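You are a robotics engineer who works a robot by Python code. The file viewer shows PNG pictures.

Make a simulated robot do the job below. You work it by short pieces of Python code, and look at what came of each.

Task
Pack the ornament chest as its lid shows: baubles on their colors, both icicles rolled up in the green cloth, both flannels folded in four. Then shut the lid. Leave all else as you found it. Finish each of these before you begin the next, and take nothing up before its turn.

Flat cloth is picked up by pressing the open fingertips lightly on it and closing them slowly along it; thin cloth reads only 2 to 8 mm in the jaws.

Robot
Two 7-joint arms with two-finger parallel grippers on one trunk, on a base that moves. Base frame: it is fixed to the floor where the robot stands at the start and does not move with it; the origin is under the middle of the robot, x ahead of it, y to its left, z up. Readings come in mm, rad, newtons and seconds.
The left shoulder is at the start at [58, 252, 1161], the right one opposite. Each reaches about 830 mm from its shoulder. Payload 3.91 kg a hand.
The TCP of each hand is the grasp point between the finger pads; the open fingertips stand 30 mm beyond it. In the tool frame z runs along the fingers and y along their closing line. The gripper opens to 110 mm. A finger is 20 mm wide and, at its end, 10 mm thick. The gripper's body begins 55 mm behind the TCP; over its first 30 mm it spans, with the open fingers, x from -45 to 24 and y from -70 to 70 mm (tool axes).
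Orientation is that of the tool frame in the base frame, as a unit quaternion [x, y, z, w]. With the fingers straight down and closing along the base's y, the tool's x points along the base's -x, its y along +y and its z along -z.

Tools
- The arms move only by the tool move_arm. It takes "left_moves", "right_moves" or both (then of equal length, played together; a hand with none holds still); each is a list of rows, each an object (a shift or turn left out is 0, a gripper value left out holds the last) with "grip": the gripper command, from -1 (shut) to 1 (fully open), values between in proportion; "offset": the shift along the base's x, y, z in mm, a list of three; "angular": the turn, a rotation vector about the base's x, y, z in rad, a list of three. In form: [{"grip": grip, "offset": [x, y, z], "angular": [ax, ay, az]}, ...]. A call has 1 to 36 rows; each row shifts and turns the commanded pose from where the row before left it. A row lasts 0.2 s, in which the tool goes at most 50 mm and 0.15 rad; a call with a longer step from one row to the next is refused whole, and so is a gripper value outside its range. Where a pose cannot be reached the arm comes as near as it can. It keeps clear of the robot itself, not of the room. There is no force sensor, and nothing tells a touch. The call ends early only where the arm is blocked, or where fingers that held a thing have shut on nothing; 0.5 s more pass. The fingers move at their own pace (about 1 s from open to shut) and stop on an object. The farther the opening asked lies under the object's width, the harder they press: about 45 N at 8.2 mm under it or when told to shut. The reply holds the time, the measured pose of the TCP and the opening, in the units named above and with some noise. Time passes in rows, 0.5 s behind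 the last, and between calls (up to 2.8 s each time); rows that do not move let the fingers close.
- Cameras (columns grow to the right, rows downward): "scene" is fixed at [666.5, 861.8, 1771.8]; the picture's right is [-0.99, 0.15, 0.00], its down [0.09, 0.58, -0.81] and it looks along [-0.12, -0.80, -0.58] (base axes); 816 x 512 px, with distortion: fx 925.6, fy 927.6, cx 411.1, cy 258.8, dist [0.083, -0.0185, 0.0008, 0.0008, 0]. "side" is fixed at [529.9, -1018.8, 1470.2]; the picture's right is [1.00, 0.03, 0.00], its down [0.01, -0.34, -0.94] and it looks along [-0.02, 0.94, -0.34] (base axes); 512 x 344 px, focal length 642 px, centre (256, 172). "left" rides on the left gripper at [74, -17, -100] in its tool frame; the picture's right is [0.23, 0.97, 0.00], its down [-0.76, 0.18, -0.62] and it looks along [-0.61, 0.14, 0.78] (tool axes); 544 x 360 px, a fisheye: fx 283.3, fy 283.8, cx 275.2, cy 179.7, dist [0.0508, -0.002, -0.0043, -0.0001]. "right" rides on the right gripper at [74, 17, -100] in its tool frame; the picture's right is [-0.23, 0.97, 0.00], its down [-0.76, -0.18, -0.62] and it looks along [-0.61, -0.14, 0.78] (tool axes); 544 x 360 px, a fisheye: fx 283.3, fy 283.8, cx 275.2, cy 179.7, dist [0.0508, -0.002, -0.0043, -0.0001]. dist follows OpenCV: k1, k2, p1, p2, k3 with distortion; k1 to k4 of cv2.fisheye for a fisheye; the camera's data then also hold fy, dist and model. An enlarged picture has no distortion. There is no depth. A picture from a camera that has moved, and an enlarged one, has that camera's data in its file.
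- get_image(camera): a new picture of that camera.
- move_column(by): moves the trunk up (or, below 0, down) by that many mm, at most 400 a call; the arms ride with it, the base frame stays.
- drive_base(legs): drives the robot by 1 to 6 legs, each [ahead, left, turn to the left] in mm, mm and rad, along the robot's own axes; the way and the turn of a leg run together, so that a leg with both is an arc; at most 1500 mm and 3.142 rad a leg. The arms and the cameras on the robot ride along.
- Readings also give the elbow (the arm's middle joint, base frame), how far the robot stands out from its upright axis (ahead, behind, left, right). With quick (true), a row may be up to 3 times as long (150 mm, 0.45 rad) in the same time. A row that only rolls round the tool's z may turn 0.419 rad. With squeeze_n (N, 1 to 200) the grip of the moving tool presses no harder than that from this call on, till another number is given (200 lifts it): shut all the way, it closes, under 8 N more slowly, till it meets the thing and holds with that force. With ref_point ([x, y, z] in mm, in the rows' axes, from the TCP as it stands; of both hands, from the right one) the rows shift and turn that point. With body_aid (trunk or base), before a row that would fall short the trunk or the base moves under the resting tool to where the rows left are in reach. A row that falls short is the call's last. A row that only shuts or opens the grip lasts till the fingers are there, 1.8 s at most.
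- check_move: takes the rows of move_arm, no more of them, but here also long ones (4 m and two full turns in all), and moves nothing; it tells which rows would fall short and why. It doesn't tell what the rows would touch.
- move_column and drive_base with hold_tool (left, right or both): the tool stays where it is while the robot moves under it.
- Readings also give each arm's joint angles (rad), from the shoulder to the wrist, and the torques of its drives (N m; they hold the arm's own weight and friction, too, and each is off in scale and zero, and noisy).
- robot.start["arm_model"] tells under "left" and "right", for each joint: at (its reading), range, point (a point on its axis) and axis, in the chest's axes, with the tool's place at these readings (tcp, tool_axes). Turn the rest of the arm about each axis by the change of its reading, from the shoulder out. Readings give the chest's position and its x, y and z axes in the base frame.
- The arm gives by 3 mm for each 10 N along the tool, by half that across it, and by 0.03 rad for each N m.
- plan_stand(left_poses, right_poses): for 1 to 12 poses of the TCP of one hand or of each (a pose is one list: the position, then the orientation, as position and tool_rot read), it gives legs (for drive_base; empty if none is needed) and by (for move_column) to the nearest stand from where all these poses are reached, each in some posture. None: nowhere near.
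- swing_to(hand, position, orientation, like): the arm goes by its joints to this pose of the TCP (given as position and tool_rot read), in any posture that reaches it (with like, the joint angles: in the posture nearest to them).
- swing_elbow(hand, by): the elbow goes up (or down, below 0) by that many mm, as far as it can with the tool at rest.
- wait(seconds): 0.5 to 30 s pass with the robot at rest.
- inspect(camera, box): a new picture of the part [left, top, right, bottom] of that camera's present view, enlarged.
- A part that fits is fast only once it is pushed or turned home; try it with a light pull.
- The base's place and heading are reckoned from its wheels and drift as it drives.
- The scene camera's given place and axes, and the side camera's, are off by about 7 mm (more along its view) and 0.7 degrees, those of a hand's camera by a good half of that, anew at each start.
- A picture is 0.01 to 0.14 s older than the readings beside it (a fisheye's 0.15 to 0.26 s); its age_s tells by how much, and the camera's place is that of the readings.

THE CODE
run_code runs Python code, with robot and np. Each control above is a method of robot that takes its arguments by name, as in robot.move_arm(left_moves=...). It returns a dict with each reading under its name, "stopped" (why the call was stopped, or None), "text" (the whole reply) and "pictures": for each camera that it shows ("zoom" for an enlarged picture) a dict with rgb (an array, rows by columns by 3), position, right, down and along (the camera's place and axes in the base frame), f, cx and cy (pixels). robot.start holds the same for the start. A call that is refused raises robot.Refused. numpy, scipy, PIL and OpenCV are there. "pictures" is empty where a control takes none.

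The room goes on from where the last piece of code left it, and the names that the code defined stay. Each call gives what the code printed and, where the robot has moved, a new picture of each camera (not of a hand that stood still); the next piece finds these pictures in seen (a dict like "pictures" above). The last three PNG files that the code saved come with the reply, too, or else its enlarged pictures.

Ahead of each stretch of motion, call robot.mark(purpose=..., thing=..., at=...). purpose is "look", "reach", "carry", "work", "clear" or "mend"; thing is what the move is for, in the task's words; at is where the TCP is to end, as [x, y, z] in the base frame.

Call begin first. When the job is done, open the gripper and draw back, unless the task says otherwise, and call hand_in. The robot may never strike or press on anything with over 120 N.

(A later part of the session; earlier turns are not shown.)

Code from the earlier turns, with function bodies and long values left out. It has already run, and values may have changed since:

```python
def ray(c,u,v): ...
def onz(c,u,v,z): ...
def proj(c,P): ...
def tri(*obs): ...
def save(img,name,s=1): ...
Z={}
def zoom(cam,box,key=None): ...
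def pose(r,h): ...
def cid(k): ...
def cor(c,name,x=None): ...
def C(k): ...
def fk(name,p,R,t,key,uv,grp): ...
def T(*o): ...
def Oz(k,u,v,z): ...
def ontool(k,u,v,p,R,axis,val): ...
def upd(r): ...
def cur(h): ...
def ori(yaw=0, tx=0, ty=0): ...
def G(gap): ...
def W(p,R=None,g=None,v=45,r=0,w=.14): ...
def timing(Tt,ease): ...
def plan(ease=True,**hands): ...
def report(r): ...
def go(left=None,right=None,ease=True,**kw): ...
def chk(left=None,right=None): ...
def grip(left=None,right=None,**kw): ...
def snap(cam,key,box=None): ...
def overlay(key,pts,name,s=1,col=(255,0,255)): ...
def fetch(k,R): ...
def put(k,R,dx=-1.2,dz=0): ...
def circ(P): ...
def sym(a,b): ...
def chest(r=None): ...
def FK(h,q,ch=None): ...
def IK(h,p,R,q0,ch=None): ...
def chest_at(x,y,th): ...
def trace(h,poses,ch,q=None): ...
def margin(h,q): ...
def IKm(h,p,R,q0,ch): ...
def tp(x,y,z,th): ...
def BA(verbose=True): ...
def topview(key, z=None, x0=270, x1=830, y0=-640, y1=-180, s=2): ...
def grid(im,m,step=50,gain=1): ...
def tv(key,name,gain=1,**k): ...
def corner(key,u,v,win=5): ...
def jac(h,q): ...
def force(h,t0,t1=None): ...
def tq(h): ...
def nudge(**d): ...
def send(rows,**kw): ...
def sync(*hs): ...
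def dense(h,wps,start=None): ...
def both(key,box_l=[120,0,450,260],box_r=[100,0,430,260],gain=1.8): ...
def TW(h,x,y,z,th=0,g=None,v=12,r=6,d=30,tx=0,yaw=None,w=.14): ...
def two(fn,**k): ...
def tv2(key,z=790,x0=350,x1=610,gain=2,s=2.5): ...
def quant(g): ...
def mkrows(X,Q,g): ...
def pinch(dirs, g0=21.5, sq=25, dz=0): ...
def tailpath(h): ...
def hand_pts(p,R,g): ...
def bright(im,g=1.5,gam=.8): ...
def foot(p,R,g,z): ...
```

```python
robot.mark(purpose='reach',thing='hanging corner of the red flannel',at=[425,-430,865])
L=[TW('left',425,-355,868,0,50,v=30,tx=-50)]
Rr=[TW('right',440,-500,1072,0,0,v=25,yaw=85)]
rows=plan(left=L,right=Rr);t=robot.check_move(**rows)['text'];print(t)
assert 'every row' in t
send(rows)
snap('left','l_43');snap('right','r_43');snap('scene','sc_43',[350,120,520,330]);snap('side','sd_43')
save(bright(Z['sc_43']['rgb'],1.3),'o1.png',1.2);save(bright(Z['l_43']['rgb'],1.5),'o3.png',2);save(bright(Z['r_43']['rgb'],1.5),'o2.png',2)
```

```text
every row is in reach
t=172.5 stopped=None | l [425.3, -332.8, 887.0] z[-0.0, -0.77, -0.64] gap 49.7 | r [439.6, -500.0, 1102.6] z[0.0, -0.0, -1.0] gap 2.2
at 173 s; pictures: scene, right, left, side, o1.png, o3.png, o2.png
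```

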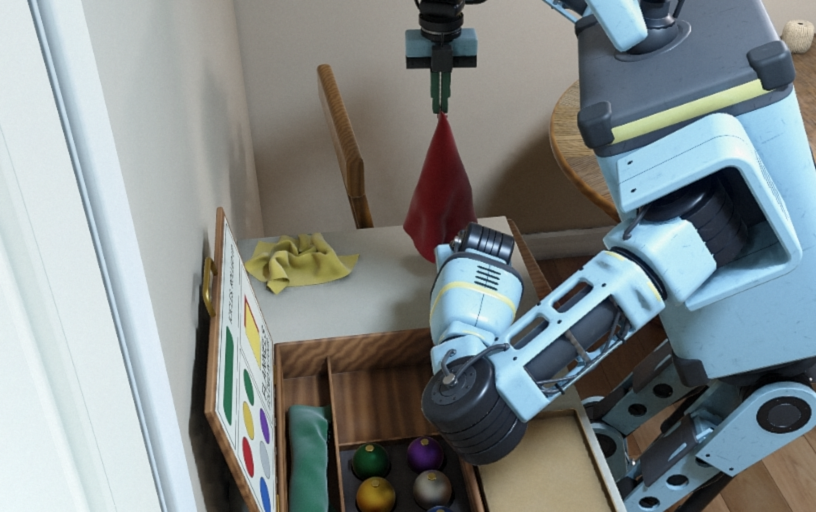

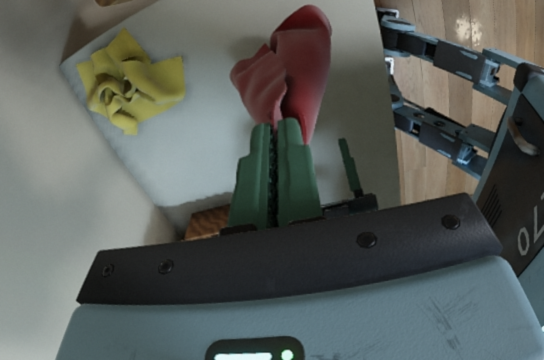

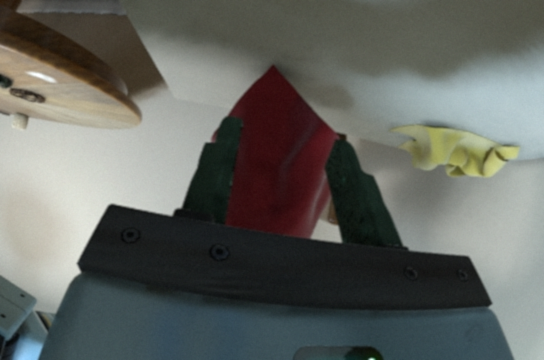

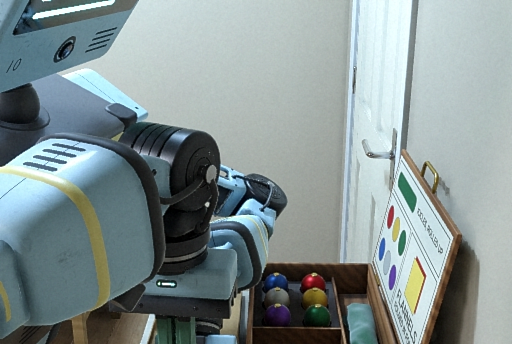

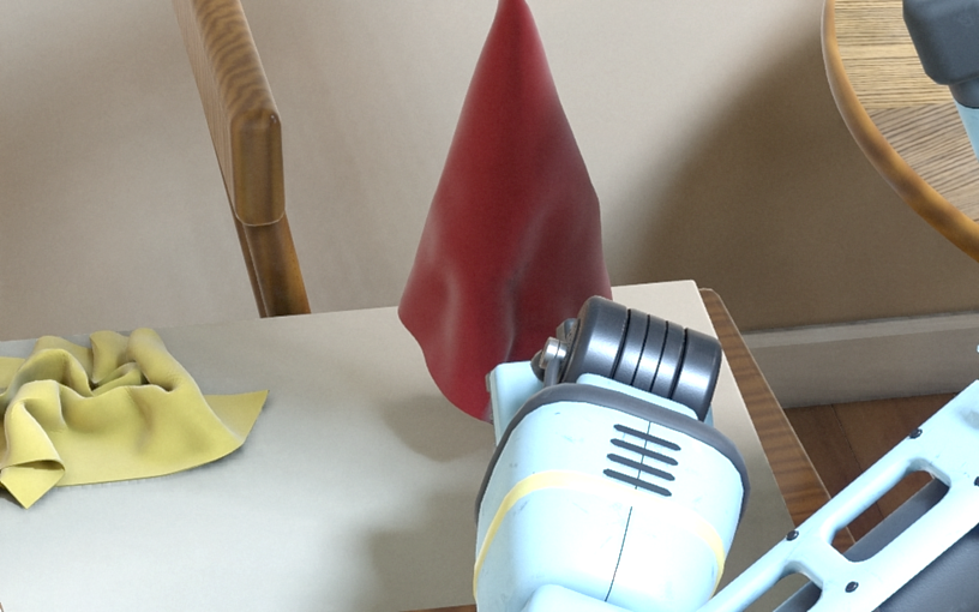

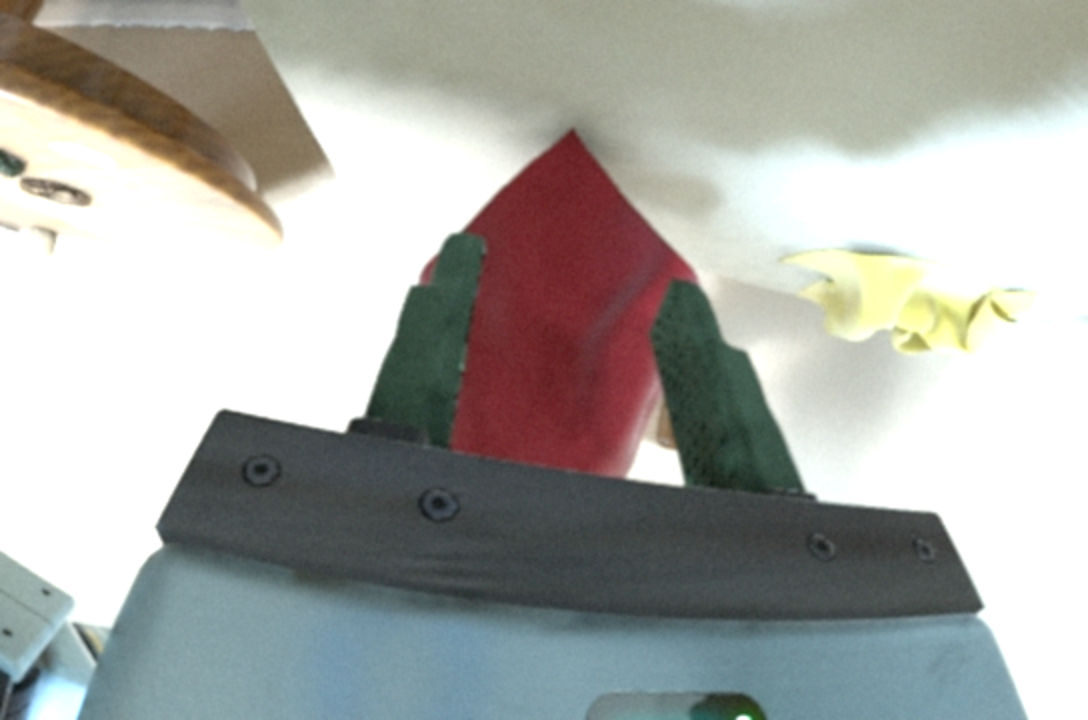

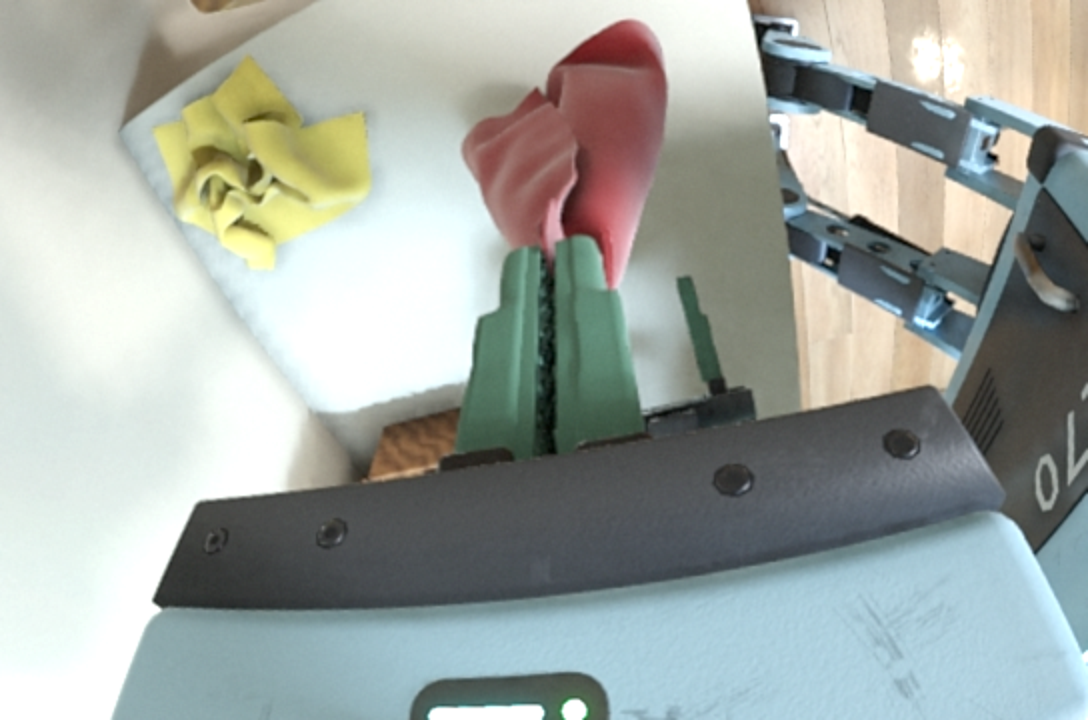

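```python
snap('right','r_43z',[215,0,355,140]);save(bright(Z['r_43z']['rgb'],1.6),'o2.png',1.8)
snap('scene','sc_43z',[385,105,495,275]);save(bright(Z['sc_43z']['rgb'],1.8),'o1.png',1.4)
print('C',Oz('l_43',287,64,783),Oz('l_43',287,64,790))
for z in(800,830,860,890): print(z,Oz('r_43',268,44,z),Oz('r_43',318,10,z),Oz('r_43',231,75,z),Oz('r_43',278,33,z))
```

```text
C [ 427.4 -434.5  783. ] [ 425.8 -420.1  790. ]
800 [ 452.4 -497.8  800. ] [ 373.1 -522.4  800. ] [ 518.6 -473.   800. ] [ 434.3 -508.1  800. ]
830 [ 449.8 -503.3  830. ] [ 376.4 -526.1  830. ] [ 511.  -480.3  830. ] [ 433.  -512.9  830. ]
860 [ 447.1 -508.8  860. ] [ 379.6 -529.8  860. ] [ 503.5 -487.7  860. ] [ 431.7 -517.6  860. ]
890 [ 444.5 -514.3  890. ] [ 382.9 -533.5  890. ] [ 495.9 -495.   890. ] [ 430.4 -522.4  890. ]
at 174 s; pictures: o2.png, o1.png
```

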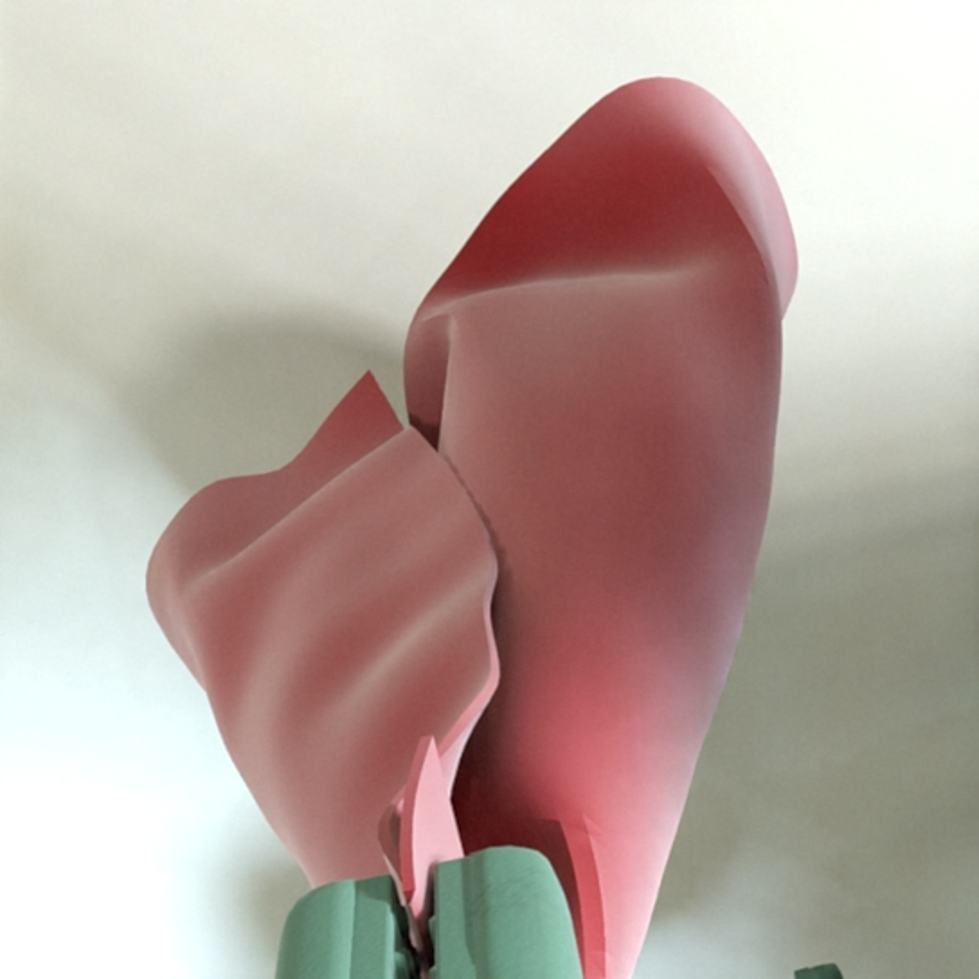

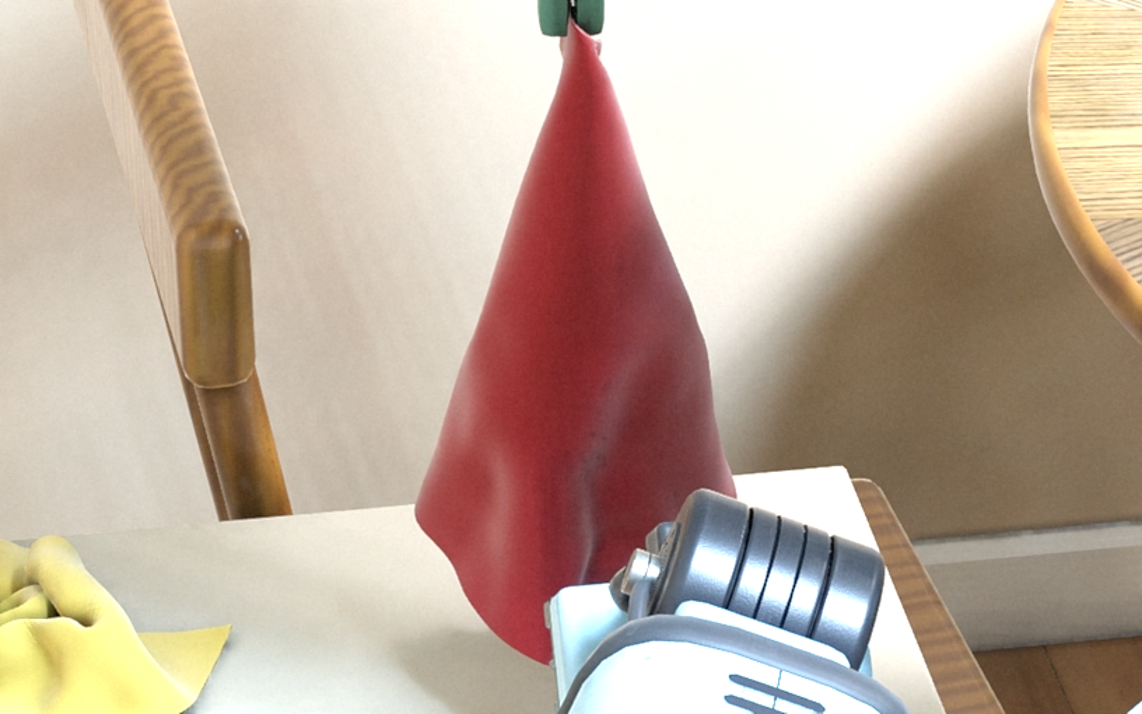

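```python
print('lobe',T(('l_43',347,138),('sc_43z',296,366),('r_43z',148/1.8,578/1.8)))
robot.mark(purpose='work',thing='turn the hanging red flannel to the left hand',at=[430,-510,1115])
rows=plan(right=[TW('right',432,-510,1085,0,0,v=25,yaw=160,w=.14)]);t=robot.check_move(**rows)['text'];print(t)
assert 'every row' in t
send(rows)
snap('left','l_44');snap('right','r_44');snap('scene','sc_44',[385,95,505,275])
save(bright(Z['sc_44']['rgb'],1.6),'o1.png',1.2);save(bright(Z['l_44']['rgb'],1.7),'o3.png',2);save(bright(Z['r_44']['rgb'],1.5),'o2.png',2)
```

```text
lobe (array([ 508.1, -487.3,  839.7]), [16.6, 17.3, 5.1])
every row is in reach
t=176.7 stopped=None | l [425.6, -332.7, 886.8] z[-0.0, -0.76, -0.65] gap 49.7 | r [432.1, -510.8, 1115.9] z[-0.0, 0.0, -1.0] gap 2.2
at 177 s; pictures: scene, right, side, o1.png, o3.png, o2.png
```

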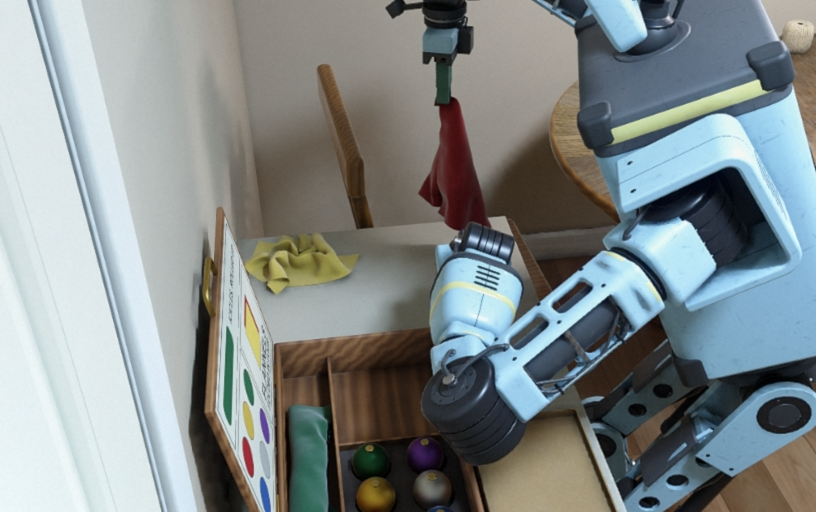

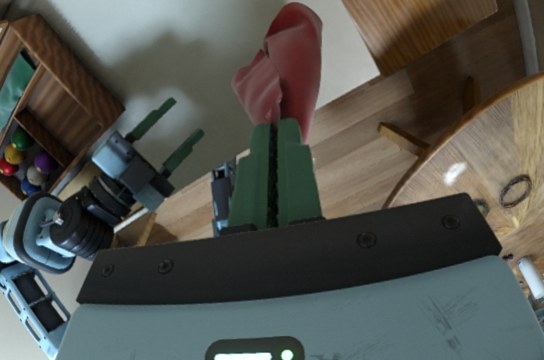

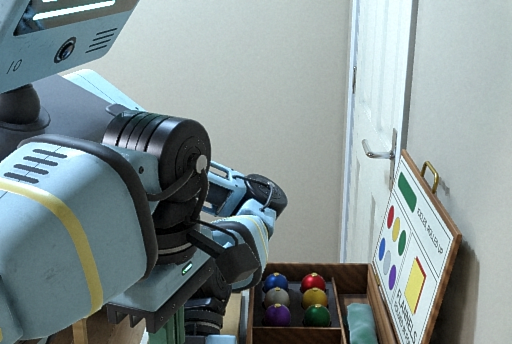

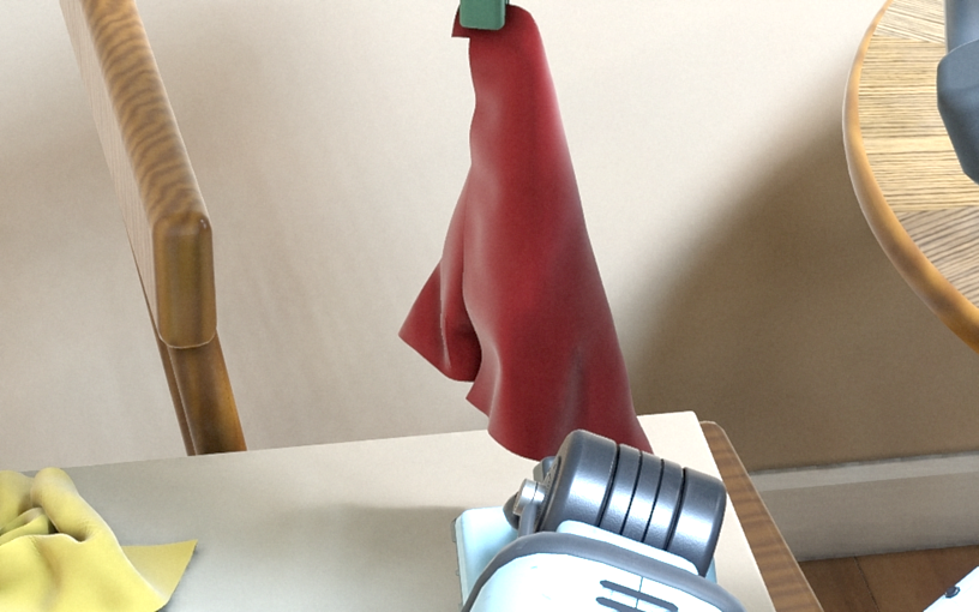

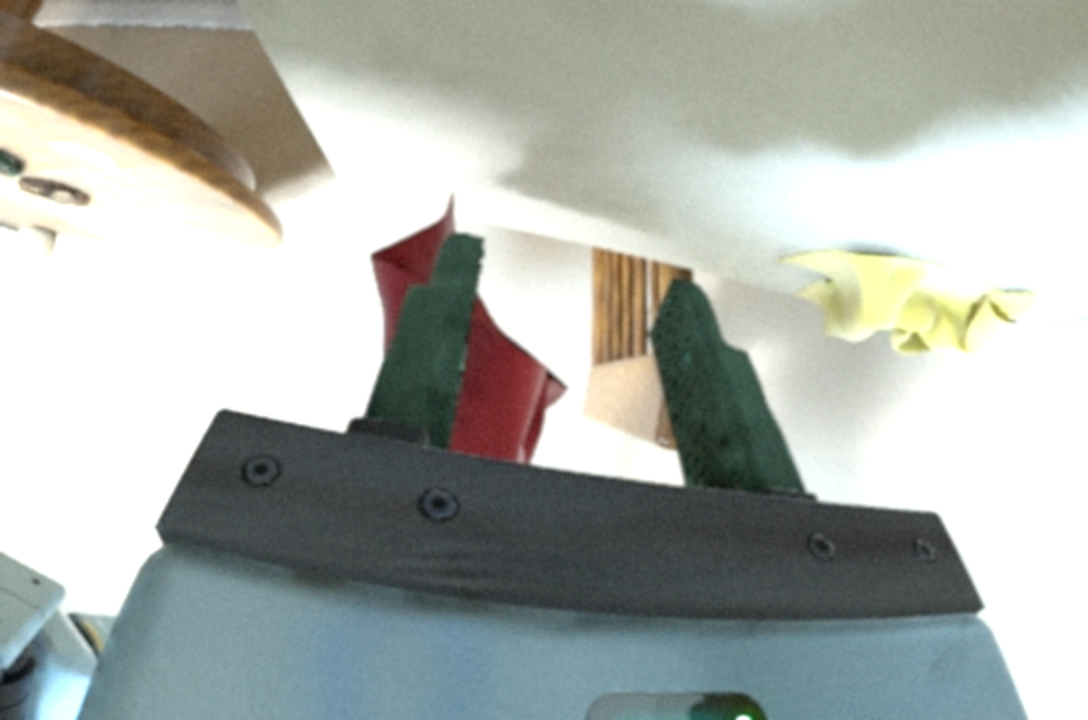

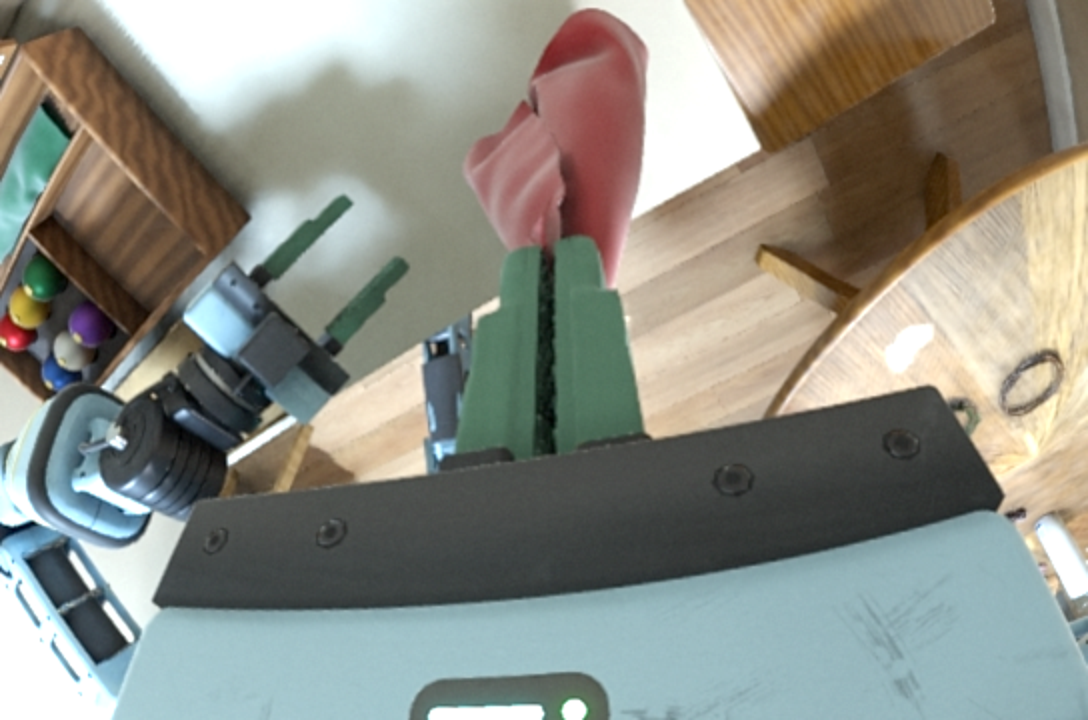

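```python
snap('left','l_45',[160,70,330,240]);snap('right','r_45',[210,0,350,140]);snap('scene','sc_45',[410,150,500,240])
save(bright(Z['sc_45']['rgb'],1.8),'o1.png',1.4);save(bright(Z['l_45']['rgb'],2.2),'o3.png',1.5);save(bright(Z['r_45']['rgb'],1.6),'o2.png',1.5)
```

```text
at 178 s; pictures: o1.png, o3.png, o2.png
```

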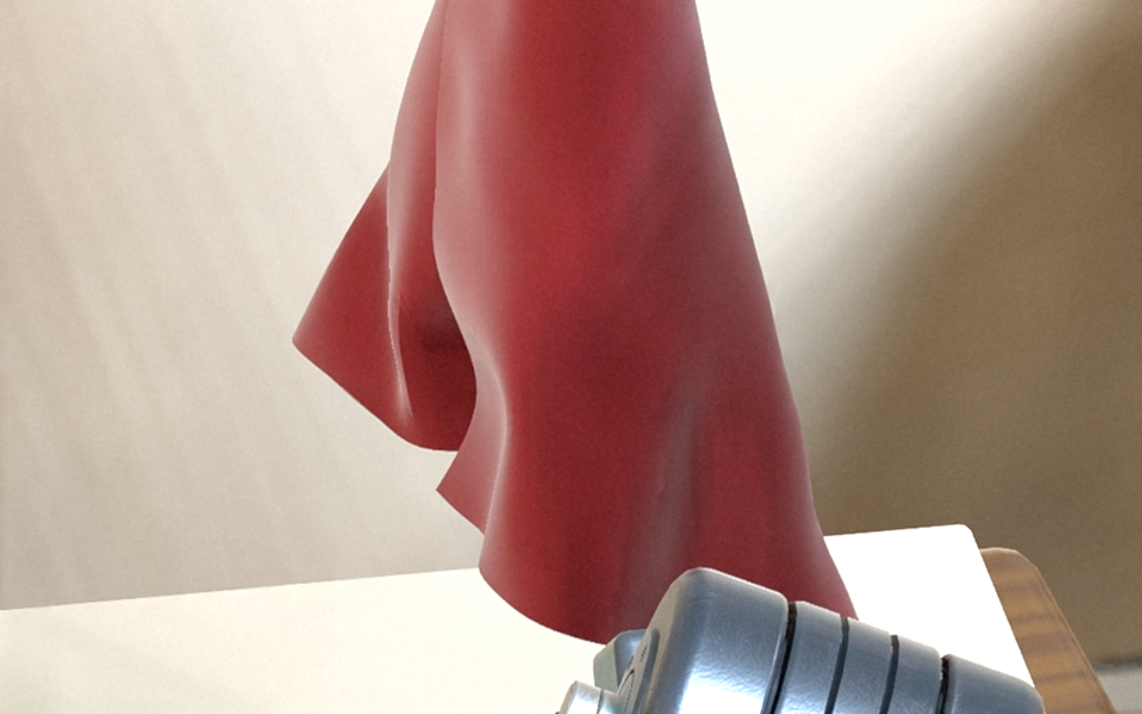

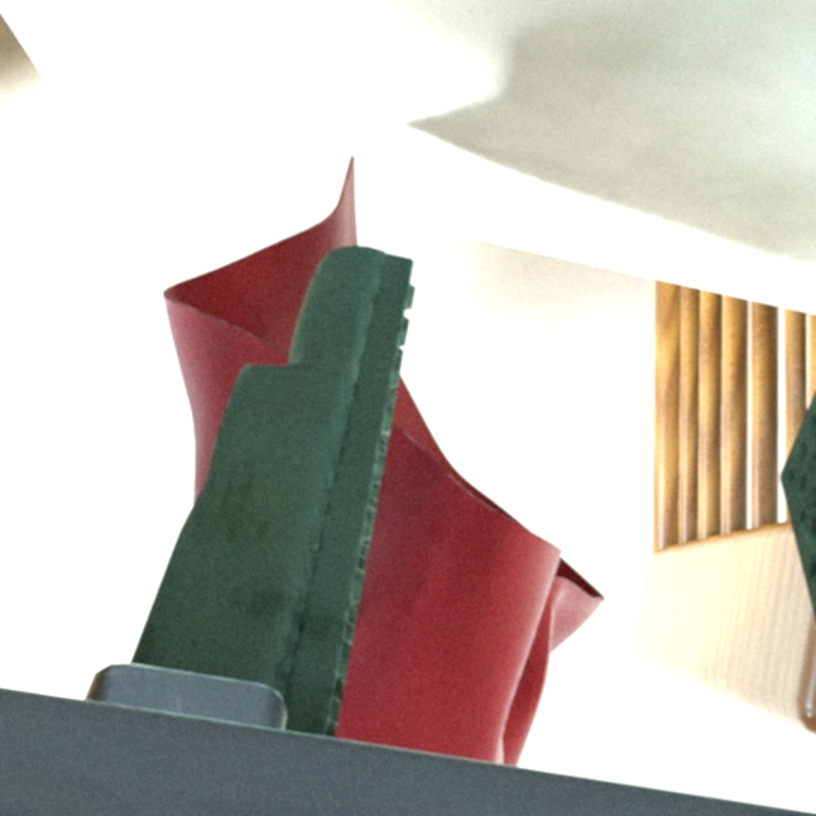

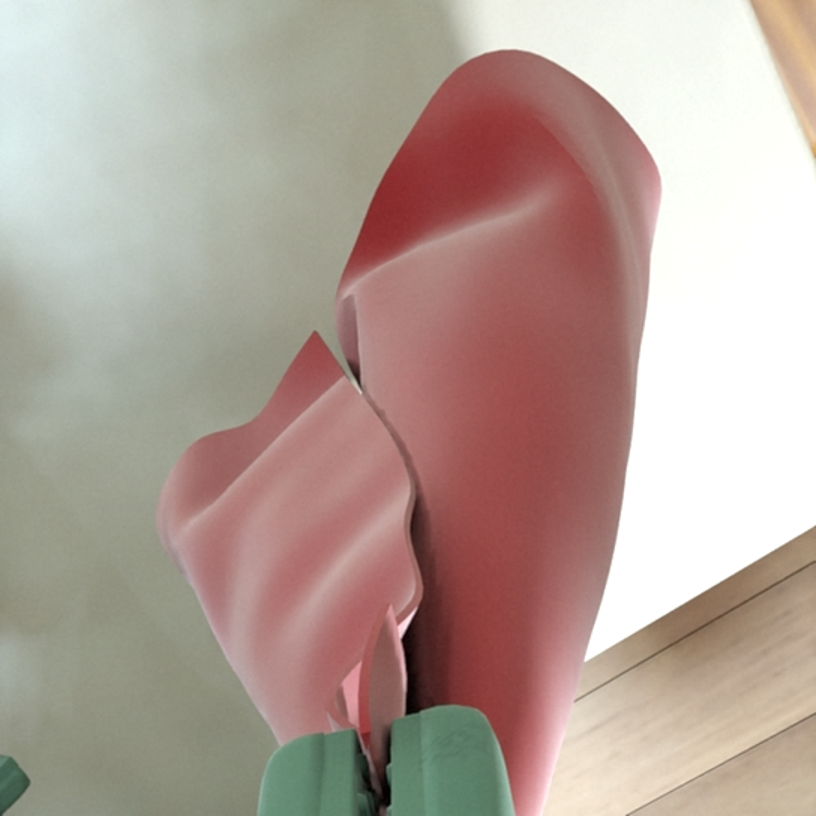

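```python
print('D',T(('sc_45',436/1.4,490/1.4),('r_45',315/1.5,331/1.5)))
print('Blobe tip',T(('sc_45',292/1.4,342/1.4),('r_45',480/1.5,55/1.5)),T(('sc_45',292/1.4,342/1.4),('l_45',603/1.5,598/1.5)))
print('Dlobe',T(('sc_45',479/1.4,570/1.4),('r_45',200/1.5,440/1.5)),T(('sc_45',479/1.4,570/1.4),('l_45',559/1.5,550/1.5)))
print('B inner',T(('sc_45',420/1.4,447/1.4),('r_45',338/1.5,298/1.5)))
for z in (850,870,890): print(z,[Oz('r_45',u/1.5,v/1.5,z)[:2].tolist() for u,v in[(315,331),(250,420),(200,440),(158,510),(185,570),(340,298),(480,55),(660,190)]])
for y in(-440,-460,-480,-520):
    o,d=ray(C('l_45'),165/1.5,293/1.5);o2,d2=ray(C('l_45'),352/1.5,157/1.5);print(y,(o+d*(y-o[1])/d[1]).round(),(o2+d2*(y-o2[1])/d2[1]).round())
```

```text
D (array([ 441.9, -497.2,  879.6]), [0.5, 0.5])
Blobe tip (array([ 465.7, -554.5,  885.4]), [0.4, 0.4]) (array([ 467.1, -543.4,  892.7]), [0.8, 0.8])
Dlobe (array([ 438. , -461.4,  881.4]), [0.6, 0.6]) (array([ 439.3, -455.8,  885.3]), [0.3, 0.3])
B inner (array([ 444.7, -506.1,  885.4]), [0.2, 0.2])
850 [[436.5, -492.5], [428.7, -466.7], [431.9, -453.0], [424.0, -432.7], [407.3, -428.5], [439.2, -501.7], [461.9, -554.8], [416.8, -576.3]]
870 [[439.8, -495.6], [432.4, -471.2], [435.4, -458.4], [427.9, -439.1], [412.2, -435.1], [442.3, -504.4], [463.8, -554.6], [421.2, -574.9]]
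890 [[443.1, -498.8], [436.1, -475.8], [438.9, -463.7], [431.9, -445.5], [417.0, -441.8], [445.4, -507.0], [465.7, -554.4], [425.5, -573.5]]
-440 [ 358. -440.  853.] [ 386. -440.  822.]
-460 [ 354. -460.  850.] [ 384. -460.  815.]
-480 [ 350. -480.  846.] [ 383. -480.  809.]
-520 [ 343. -520.  840.] [ 380. -520.  797.]
at 178 s; pictures: none, as the robot has not moved
```

```python
robot.mark(purpose='reach',thing='fold of the hanging red flannel',at=[413,-437,908])
go(left=[TW('left',415,-415,905,0,86,v=25,tx=-50,r=15),TW('left',413,-460,888,0,86,v=18,tx=-50)])
snap('right','r_46',[150,0,350,200]);snap('left','l_46')
save(bright(Z['l_46']['rgb'],2),'o3.png',1.5);save(bright(Z['r_46']['rgb'],1.6),'o2.png',1.5)
```

```text
t=180.2 stopped=None | l [413.3, -437.7, 906.4] z[-0.0, -0.77, -0.64] gap 86.4 | r [432.3, -510.5, 1115.8] z[-0.0, 0.0, -1.0] gap 2.2
at 180 s; pictures: scene, left, side, o3.png, o2.png
```

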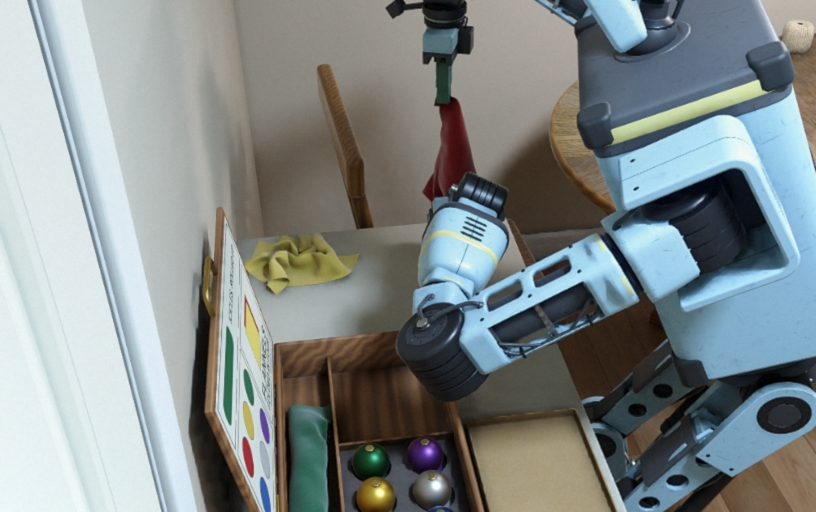

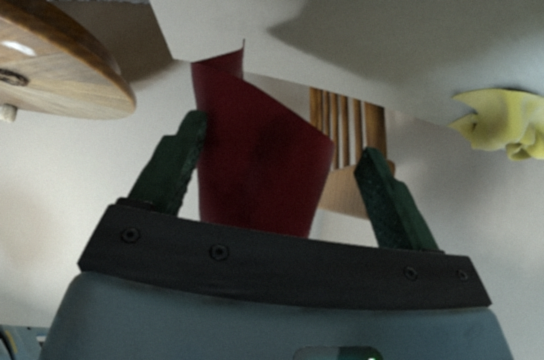

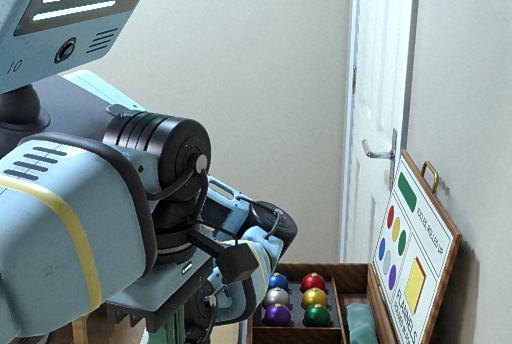

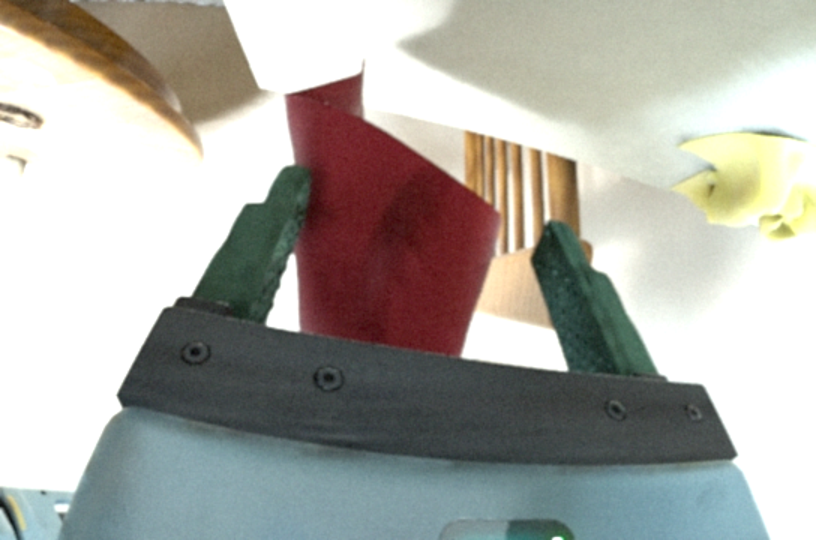

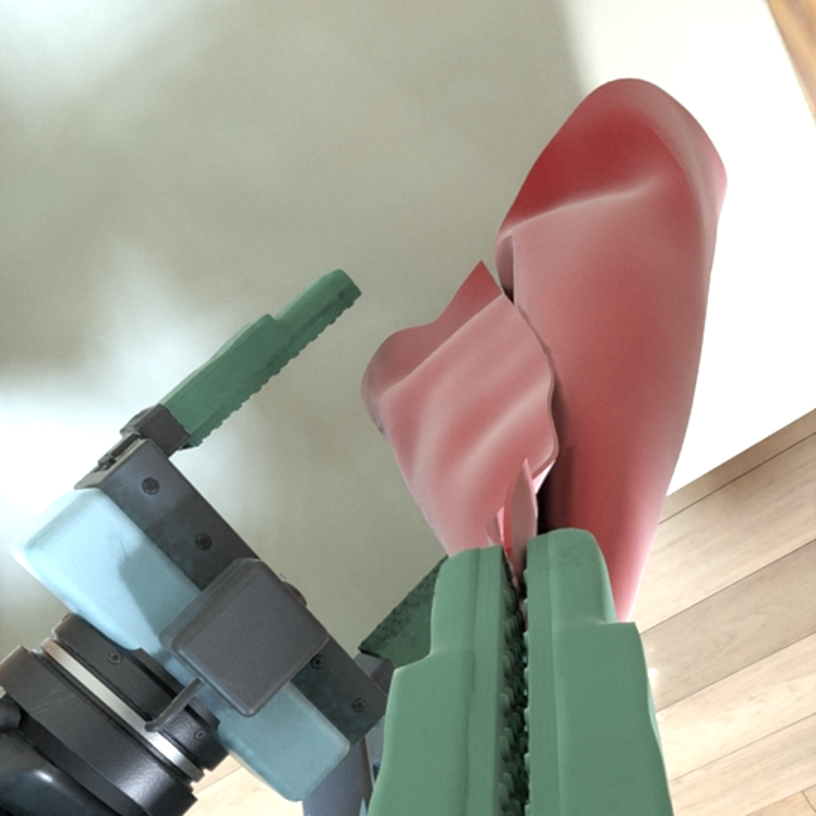

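```python
robot.mark(purpose='work',thing='pinch the fold of the red flannel',at=[409,-452,908])
send(dict(left_moves=[dict(offset=[-3,-7,1],grip=G(70)),dict(offset=[-1,-6,1],grip=G(52)),dict(offset=[0,-3,0],grip=G(32)),dict(offset=[0,-1,0],grip=G(14)),dict(grip=-1)]),squeeze_n=30)
snap('right','r_47',[150,0,350,200]);snap('left','l_47')
save(bright(Z['l_47']['rgb'],2),'o3.png',1.5);save(bright(Z['r_47']['rgb'],1.6),'o2.png',1.5)
```

```text
t=183.8 stopped=None | l [409.5, -454.5, 908.9] z[-0.01, -0.77, -0.64] gap 2.5 | r [432.2, -510.5, 1115.7] z[-0.0, 0.0, -1.0] gap 2.2
at 184 s; pictures: scene, left, side, o3.png, o2.png
```

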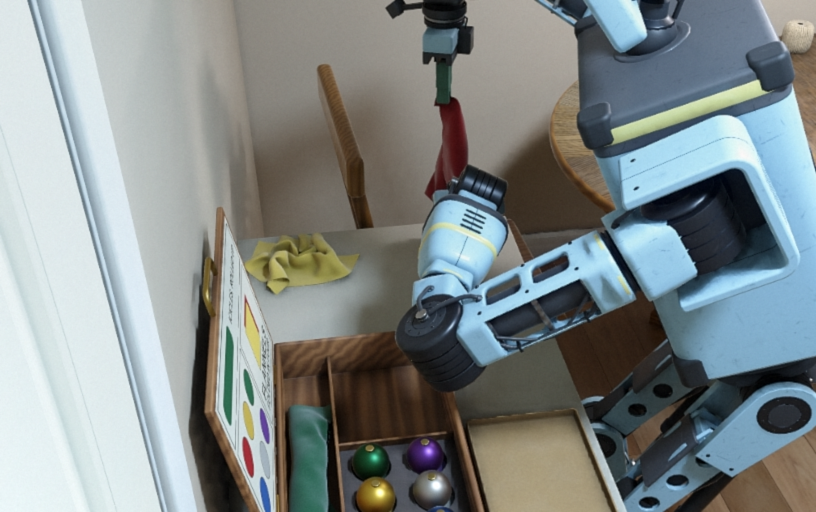

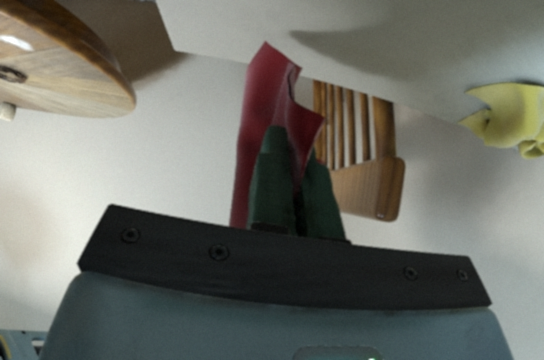

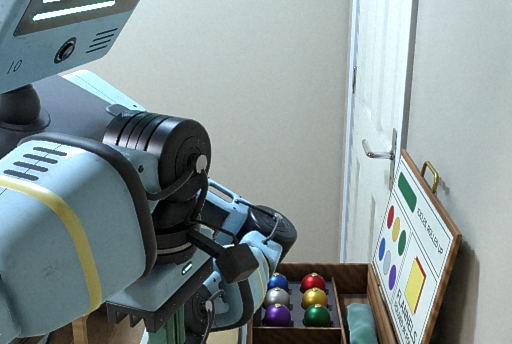

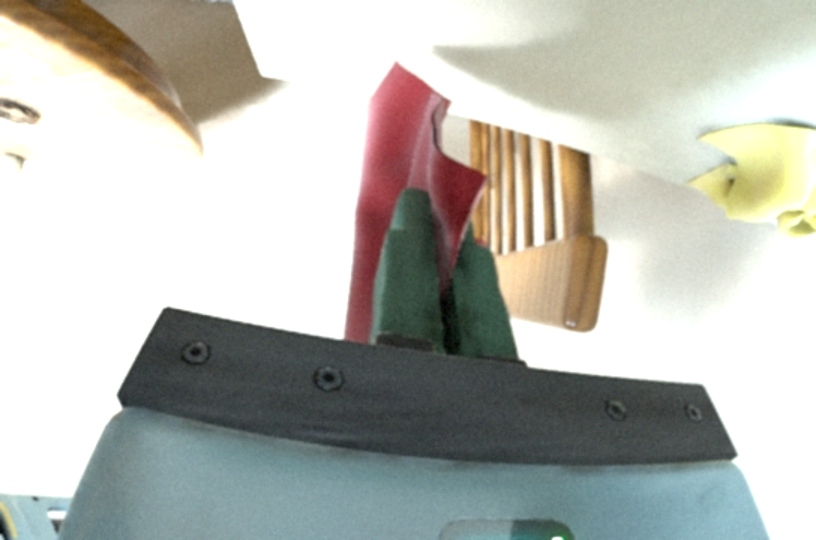

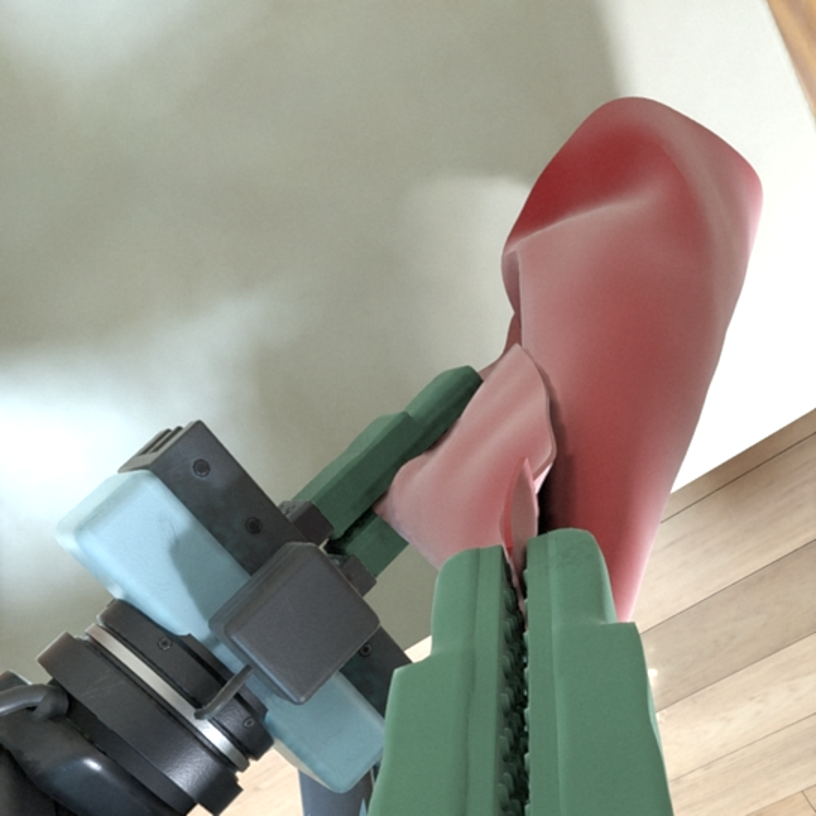

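```python
robot.mark(purpose='work',thing='open out the red flannel',at=[390,-348,1030])
L=[TW('left',400,-400,925,0,0,v=28,tx=-25,r=30),TW('left',390,-350,1000,0,0,v=28,tx=0)]
Rr=[TW('right',410,-516,1062,0,0,v=28,yaw=160,r=30),TW('right',390,-522,1030,0,0,v=28,yaw=160)]
rows=plan(left=L,right=Rr);t=robot.check_move(**rows)['text'];print(t)
assert 'every row' in t
send(rows)
snap('left','l_48');snap('right','r_48');snap('scene','sc_48',[380,100,560,330])
save(bright(Z['sc_48']['rgb'],1.5),'o1.png',1.2);save(bright(Z['l_48']['rgb'],1.7),'o3.png',1.7);save(bright(Z['r_48']['rgb'],1.5),'o2.png',1.7)
```

```text
every row is in reach
t=186.3 stopped=None | l [390.1, -350.1, 1028.6] z[-0.0, -0.0, -1.0] gap 2.5 | r [389.5, -522.8, 1060.3] z[-0.0, 0.01, -1.0] gap 2.2
at 187 s; pictures: scene, right, left, side, o1.png, o3.png, o2.png
```

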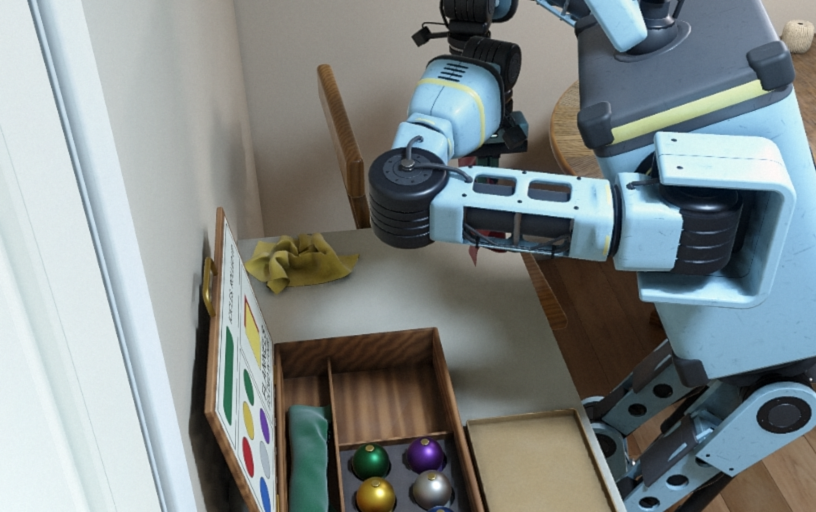

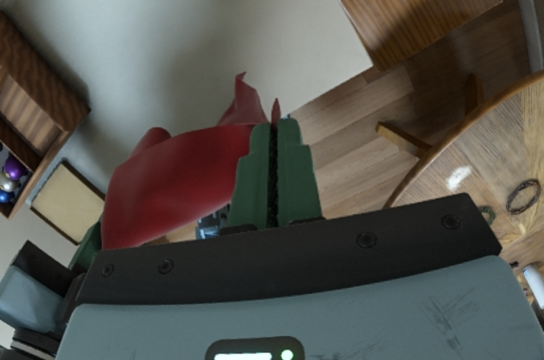

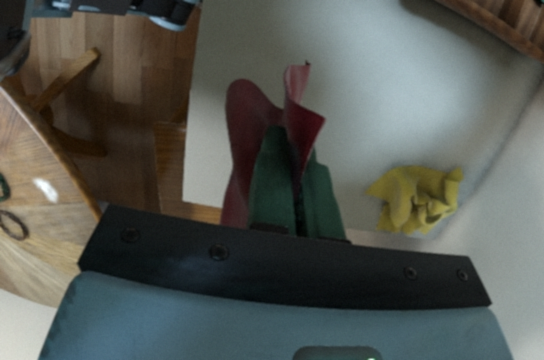

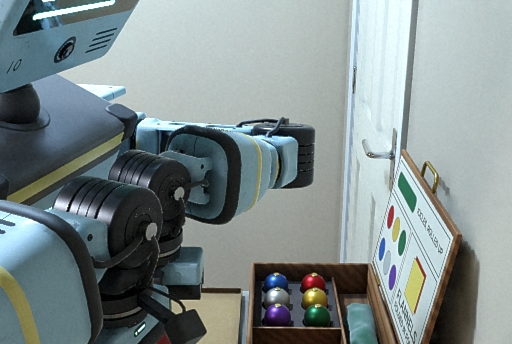

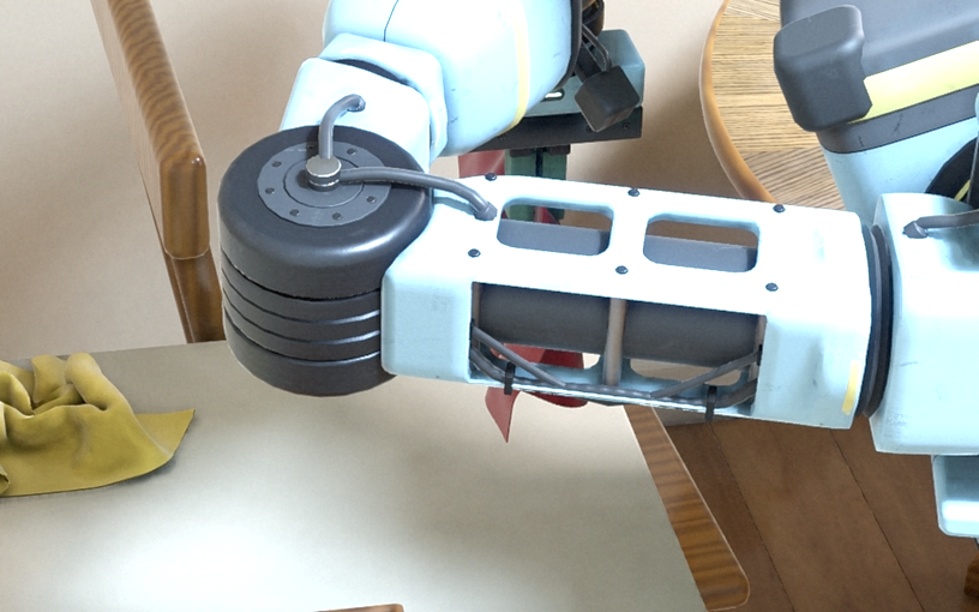

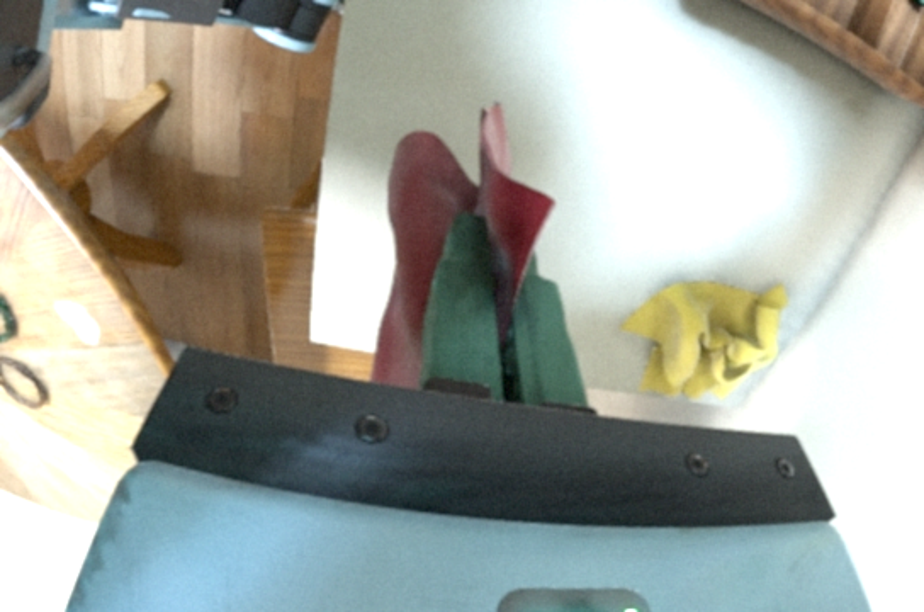

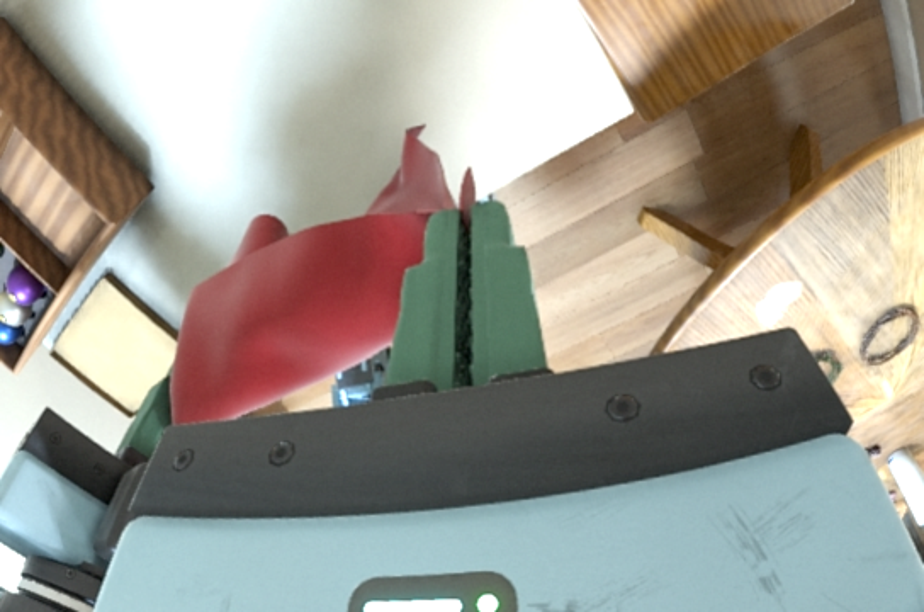

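```python
print('B',T(('r_48',425/1.7,126/1.7),('sc_48',506/1.2,441/1.2)))
robot.mark(purpose='work',thing='lay the red flannel out on the table',at=[355,-470,835])
P=[(555,1022,992),(545,992,965),(470,905,885),(400,835,822),(352,803,797)]
L=[TW('left',x,-298,zl,0,0,v=32 if i==0 else 24,r=25 if i else 14) for i,(x,zr,zl) in enumerate(P)]
Rr=[TW('right',x,-470,zr,0,0,v=32 if i==0 else 24,yaw=160,r=25 if i else 14) for i,(x,zr,zl) in enumerate(P)]
rows=plan(left=L,right=Rr);t=robot.check_move(**rows)['text'];print(t)
assert 'every row' in t
send(rows)
snap('left','l_49');snap('right','r_49');snap('scene','sc_49',[330,220,530,350])
save(bright(Z['sc_49']['rgb'],1.4),'o1.png',1.2);tv('l_49','o3.png',1.5,x0=300,x1=680,y0=-600,y1=-230,s=2.4);tv('r_49','o2.png',1.5,x0=300,x1=680,y0=-600,y1=-230,s=2.4)
```

```text
B (array([ 374.3, -466.4,  777.8]), [3.3, 3.3])
every row is in reach
t=190.9 stopped=None | l [352.2, -298.6, 826.0] z[0.0, -0.01, -1.0] gap 2.5 | r [351.4, -469.8, 833.4] z[-0.0, 0.0, -1.0] gap 2.2
at 191 s; pictures: scene, right, left, side, o1.png, o3.png, o2.png
```

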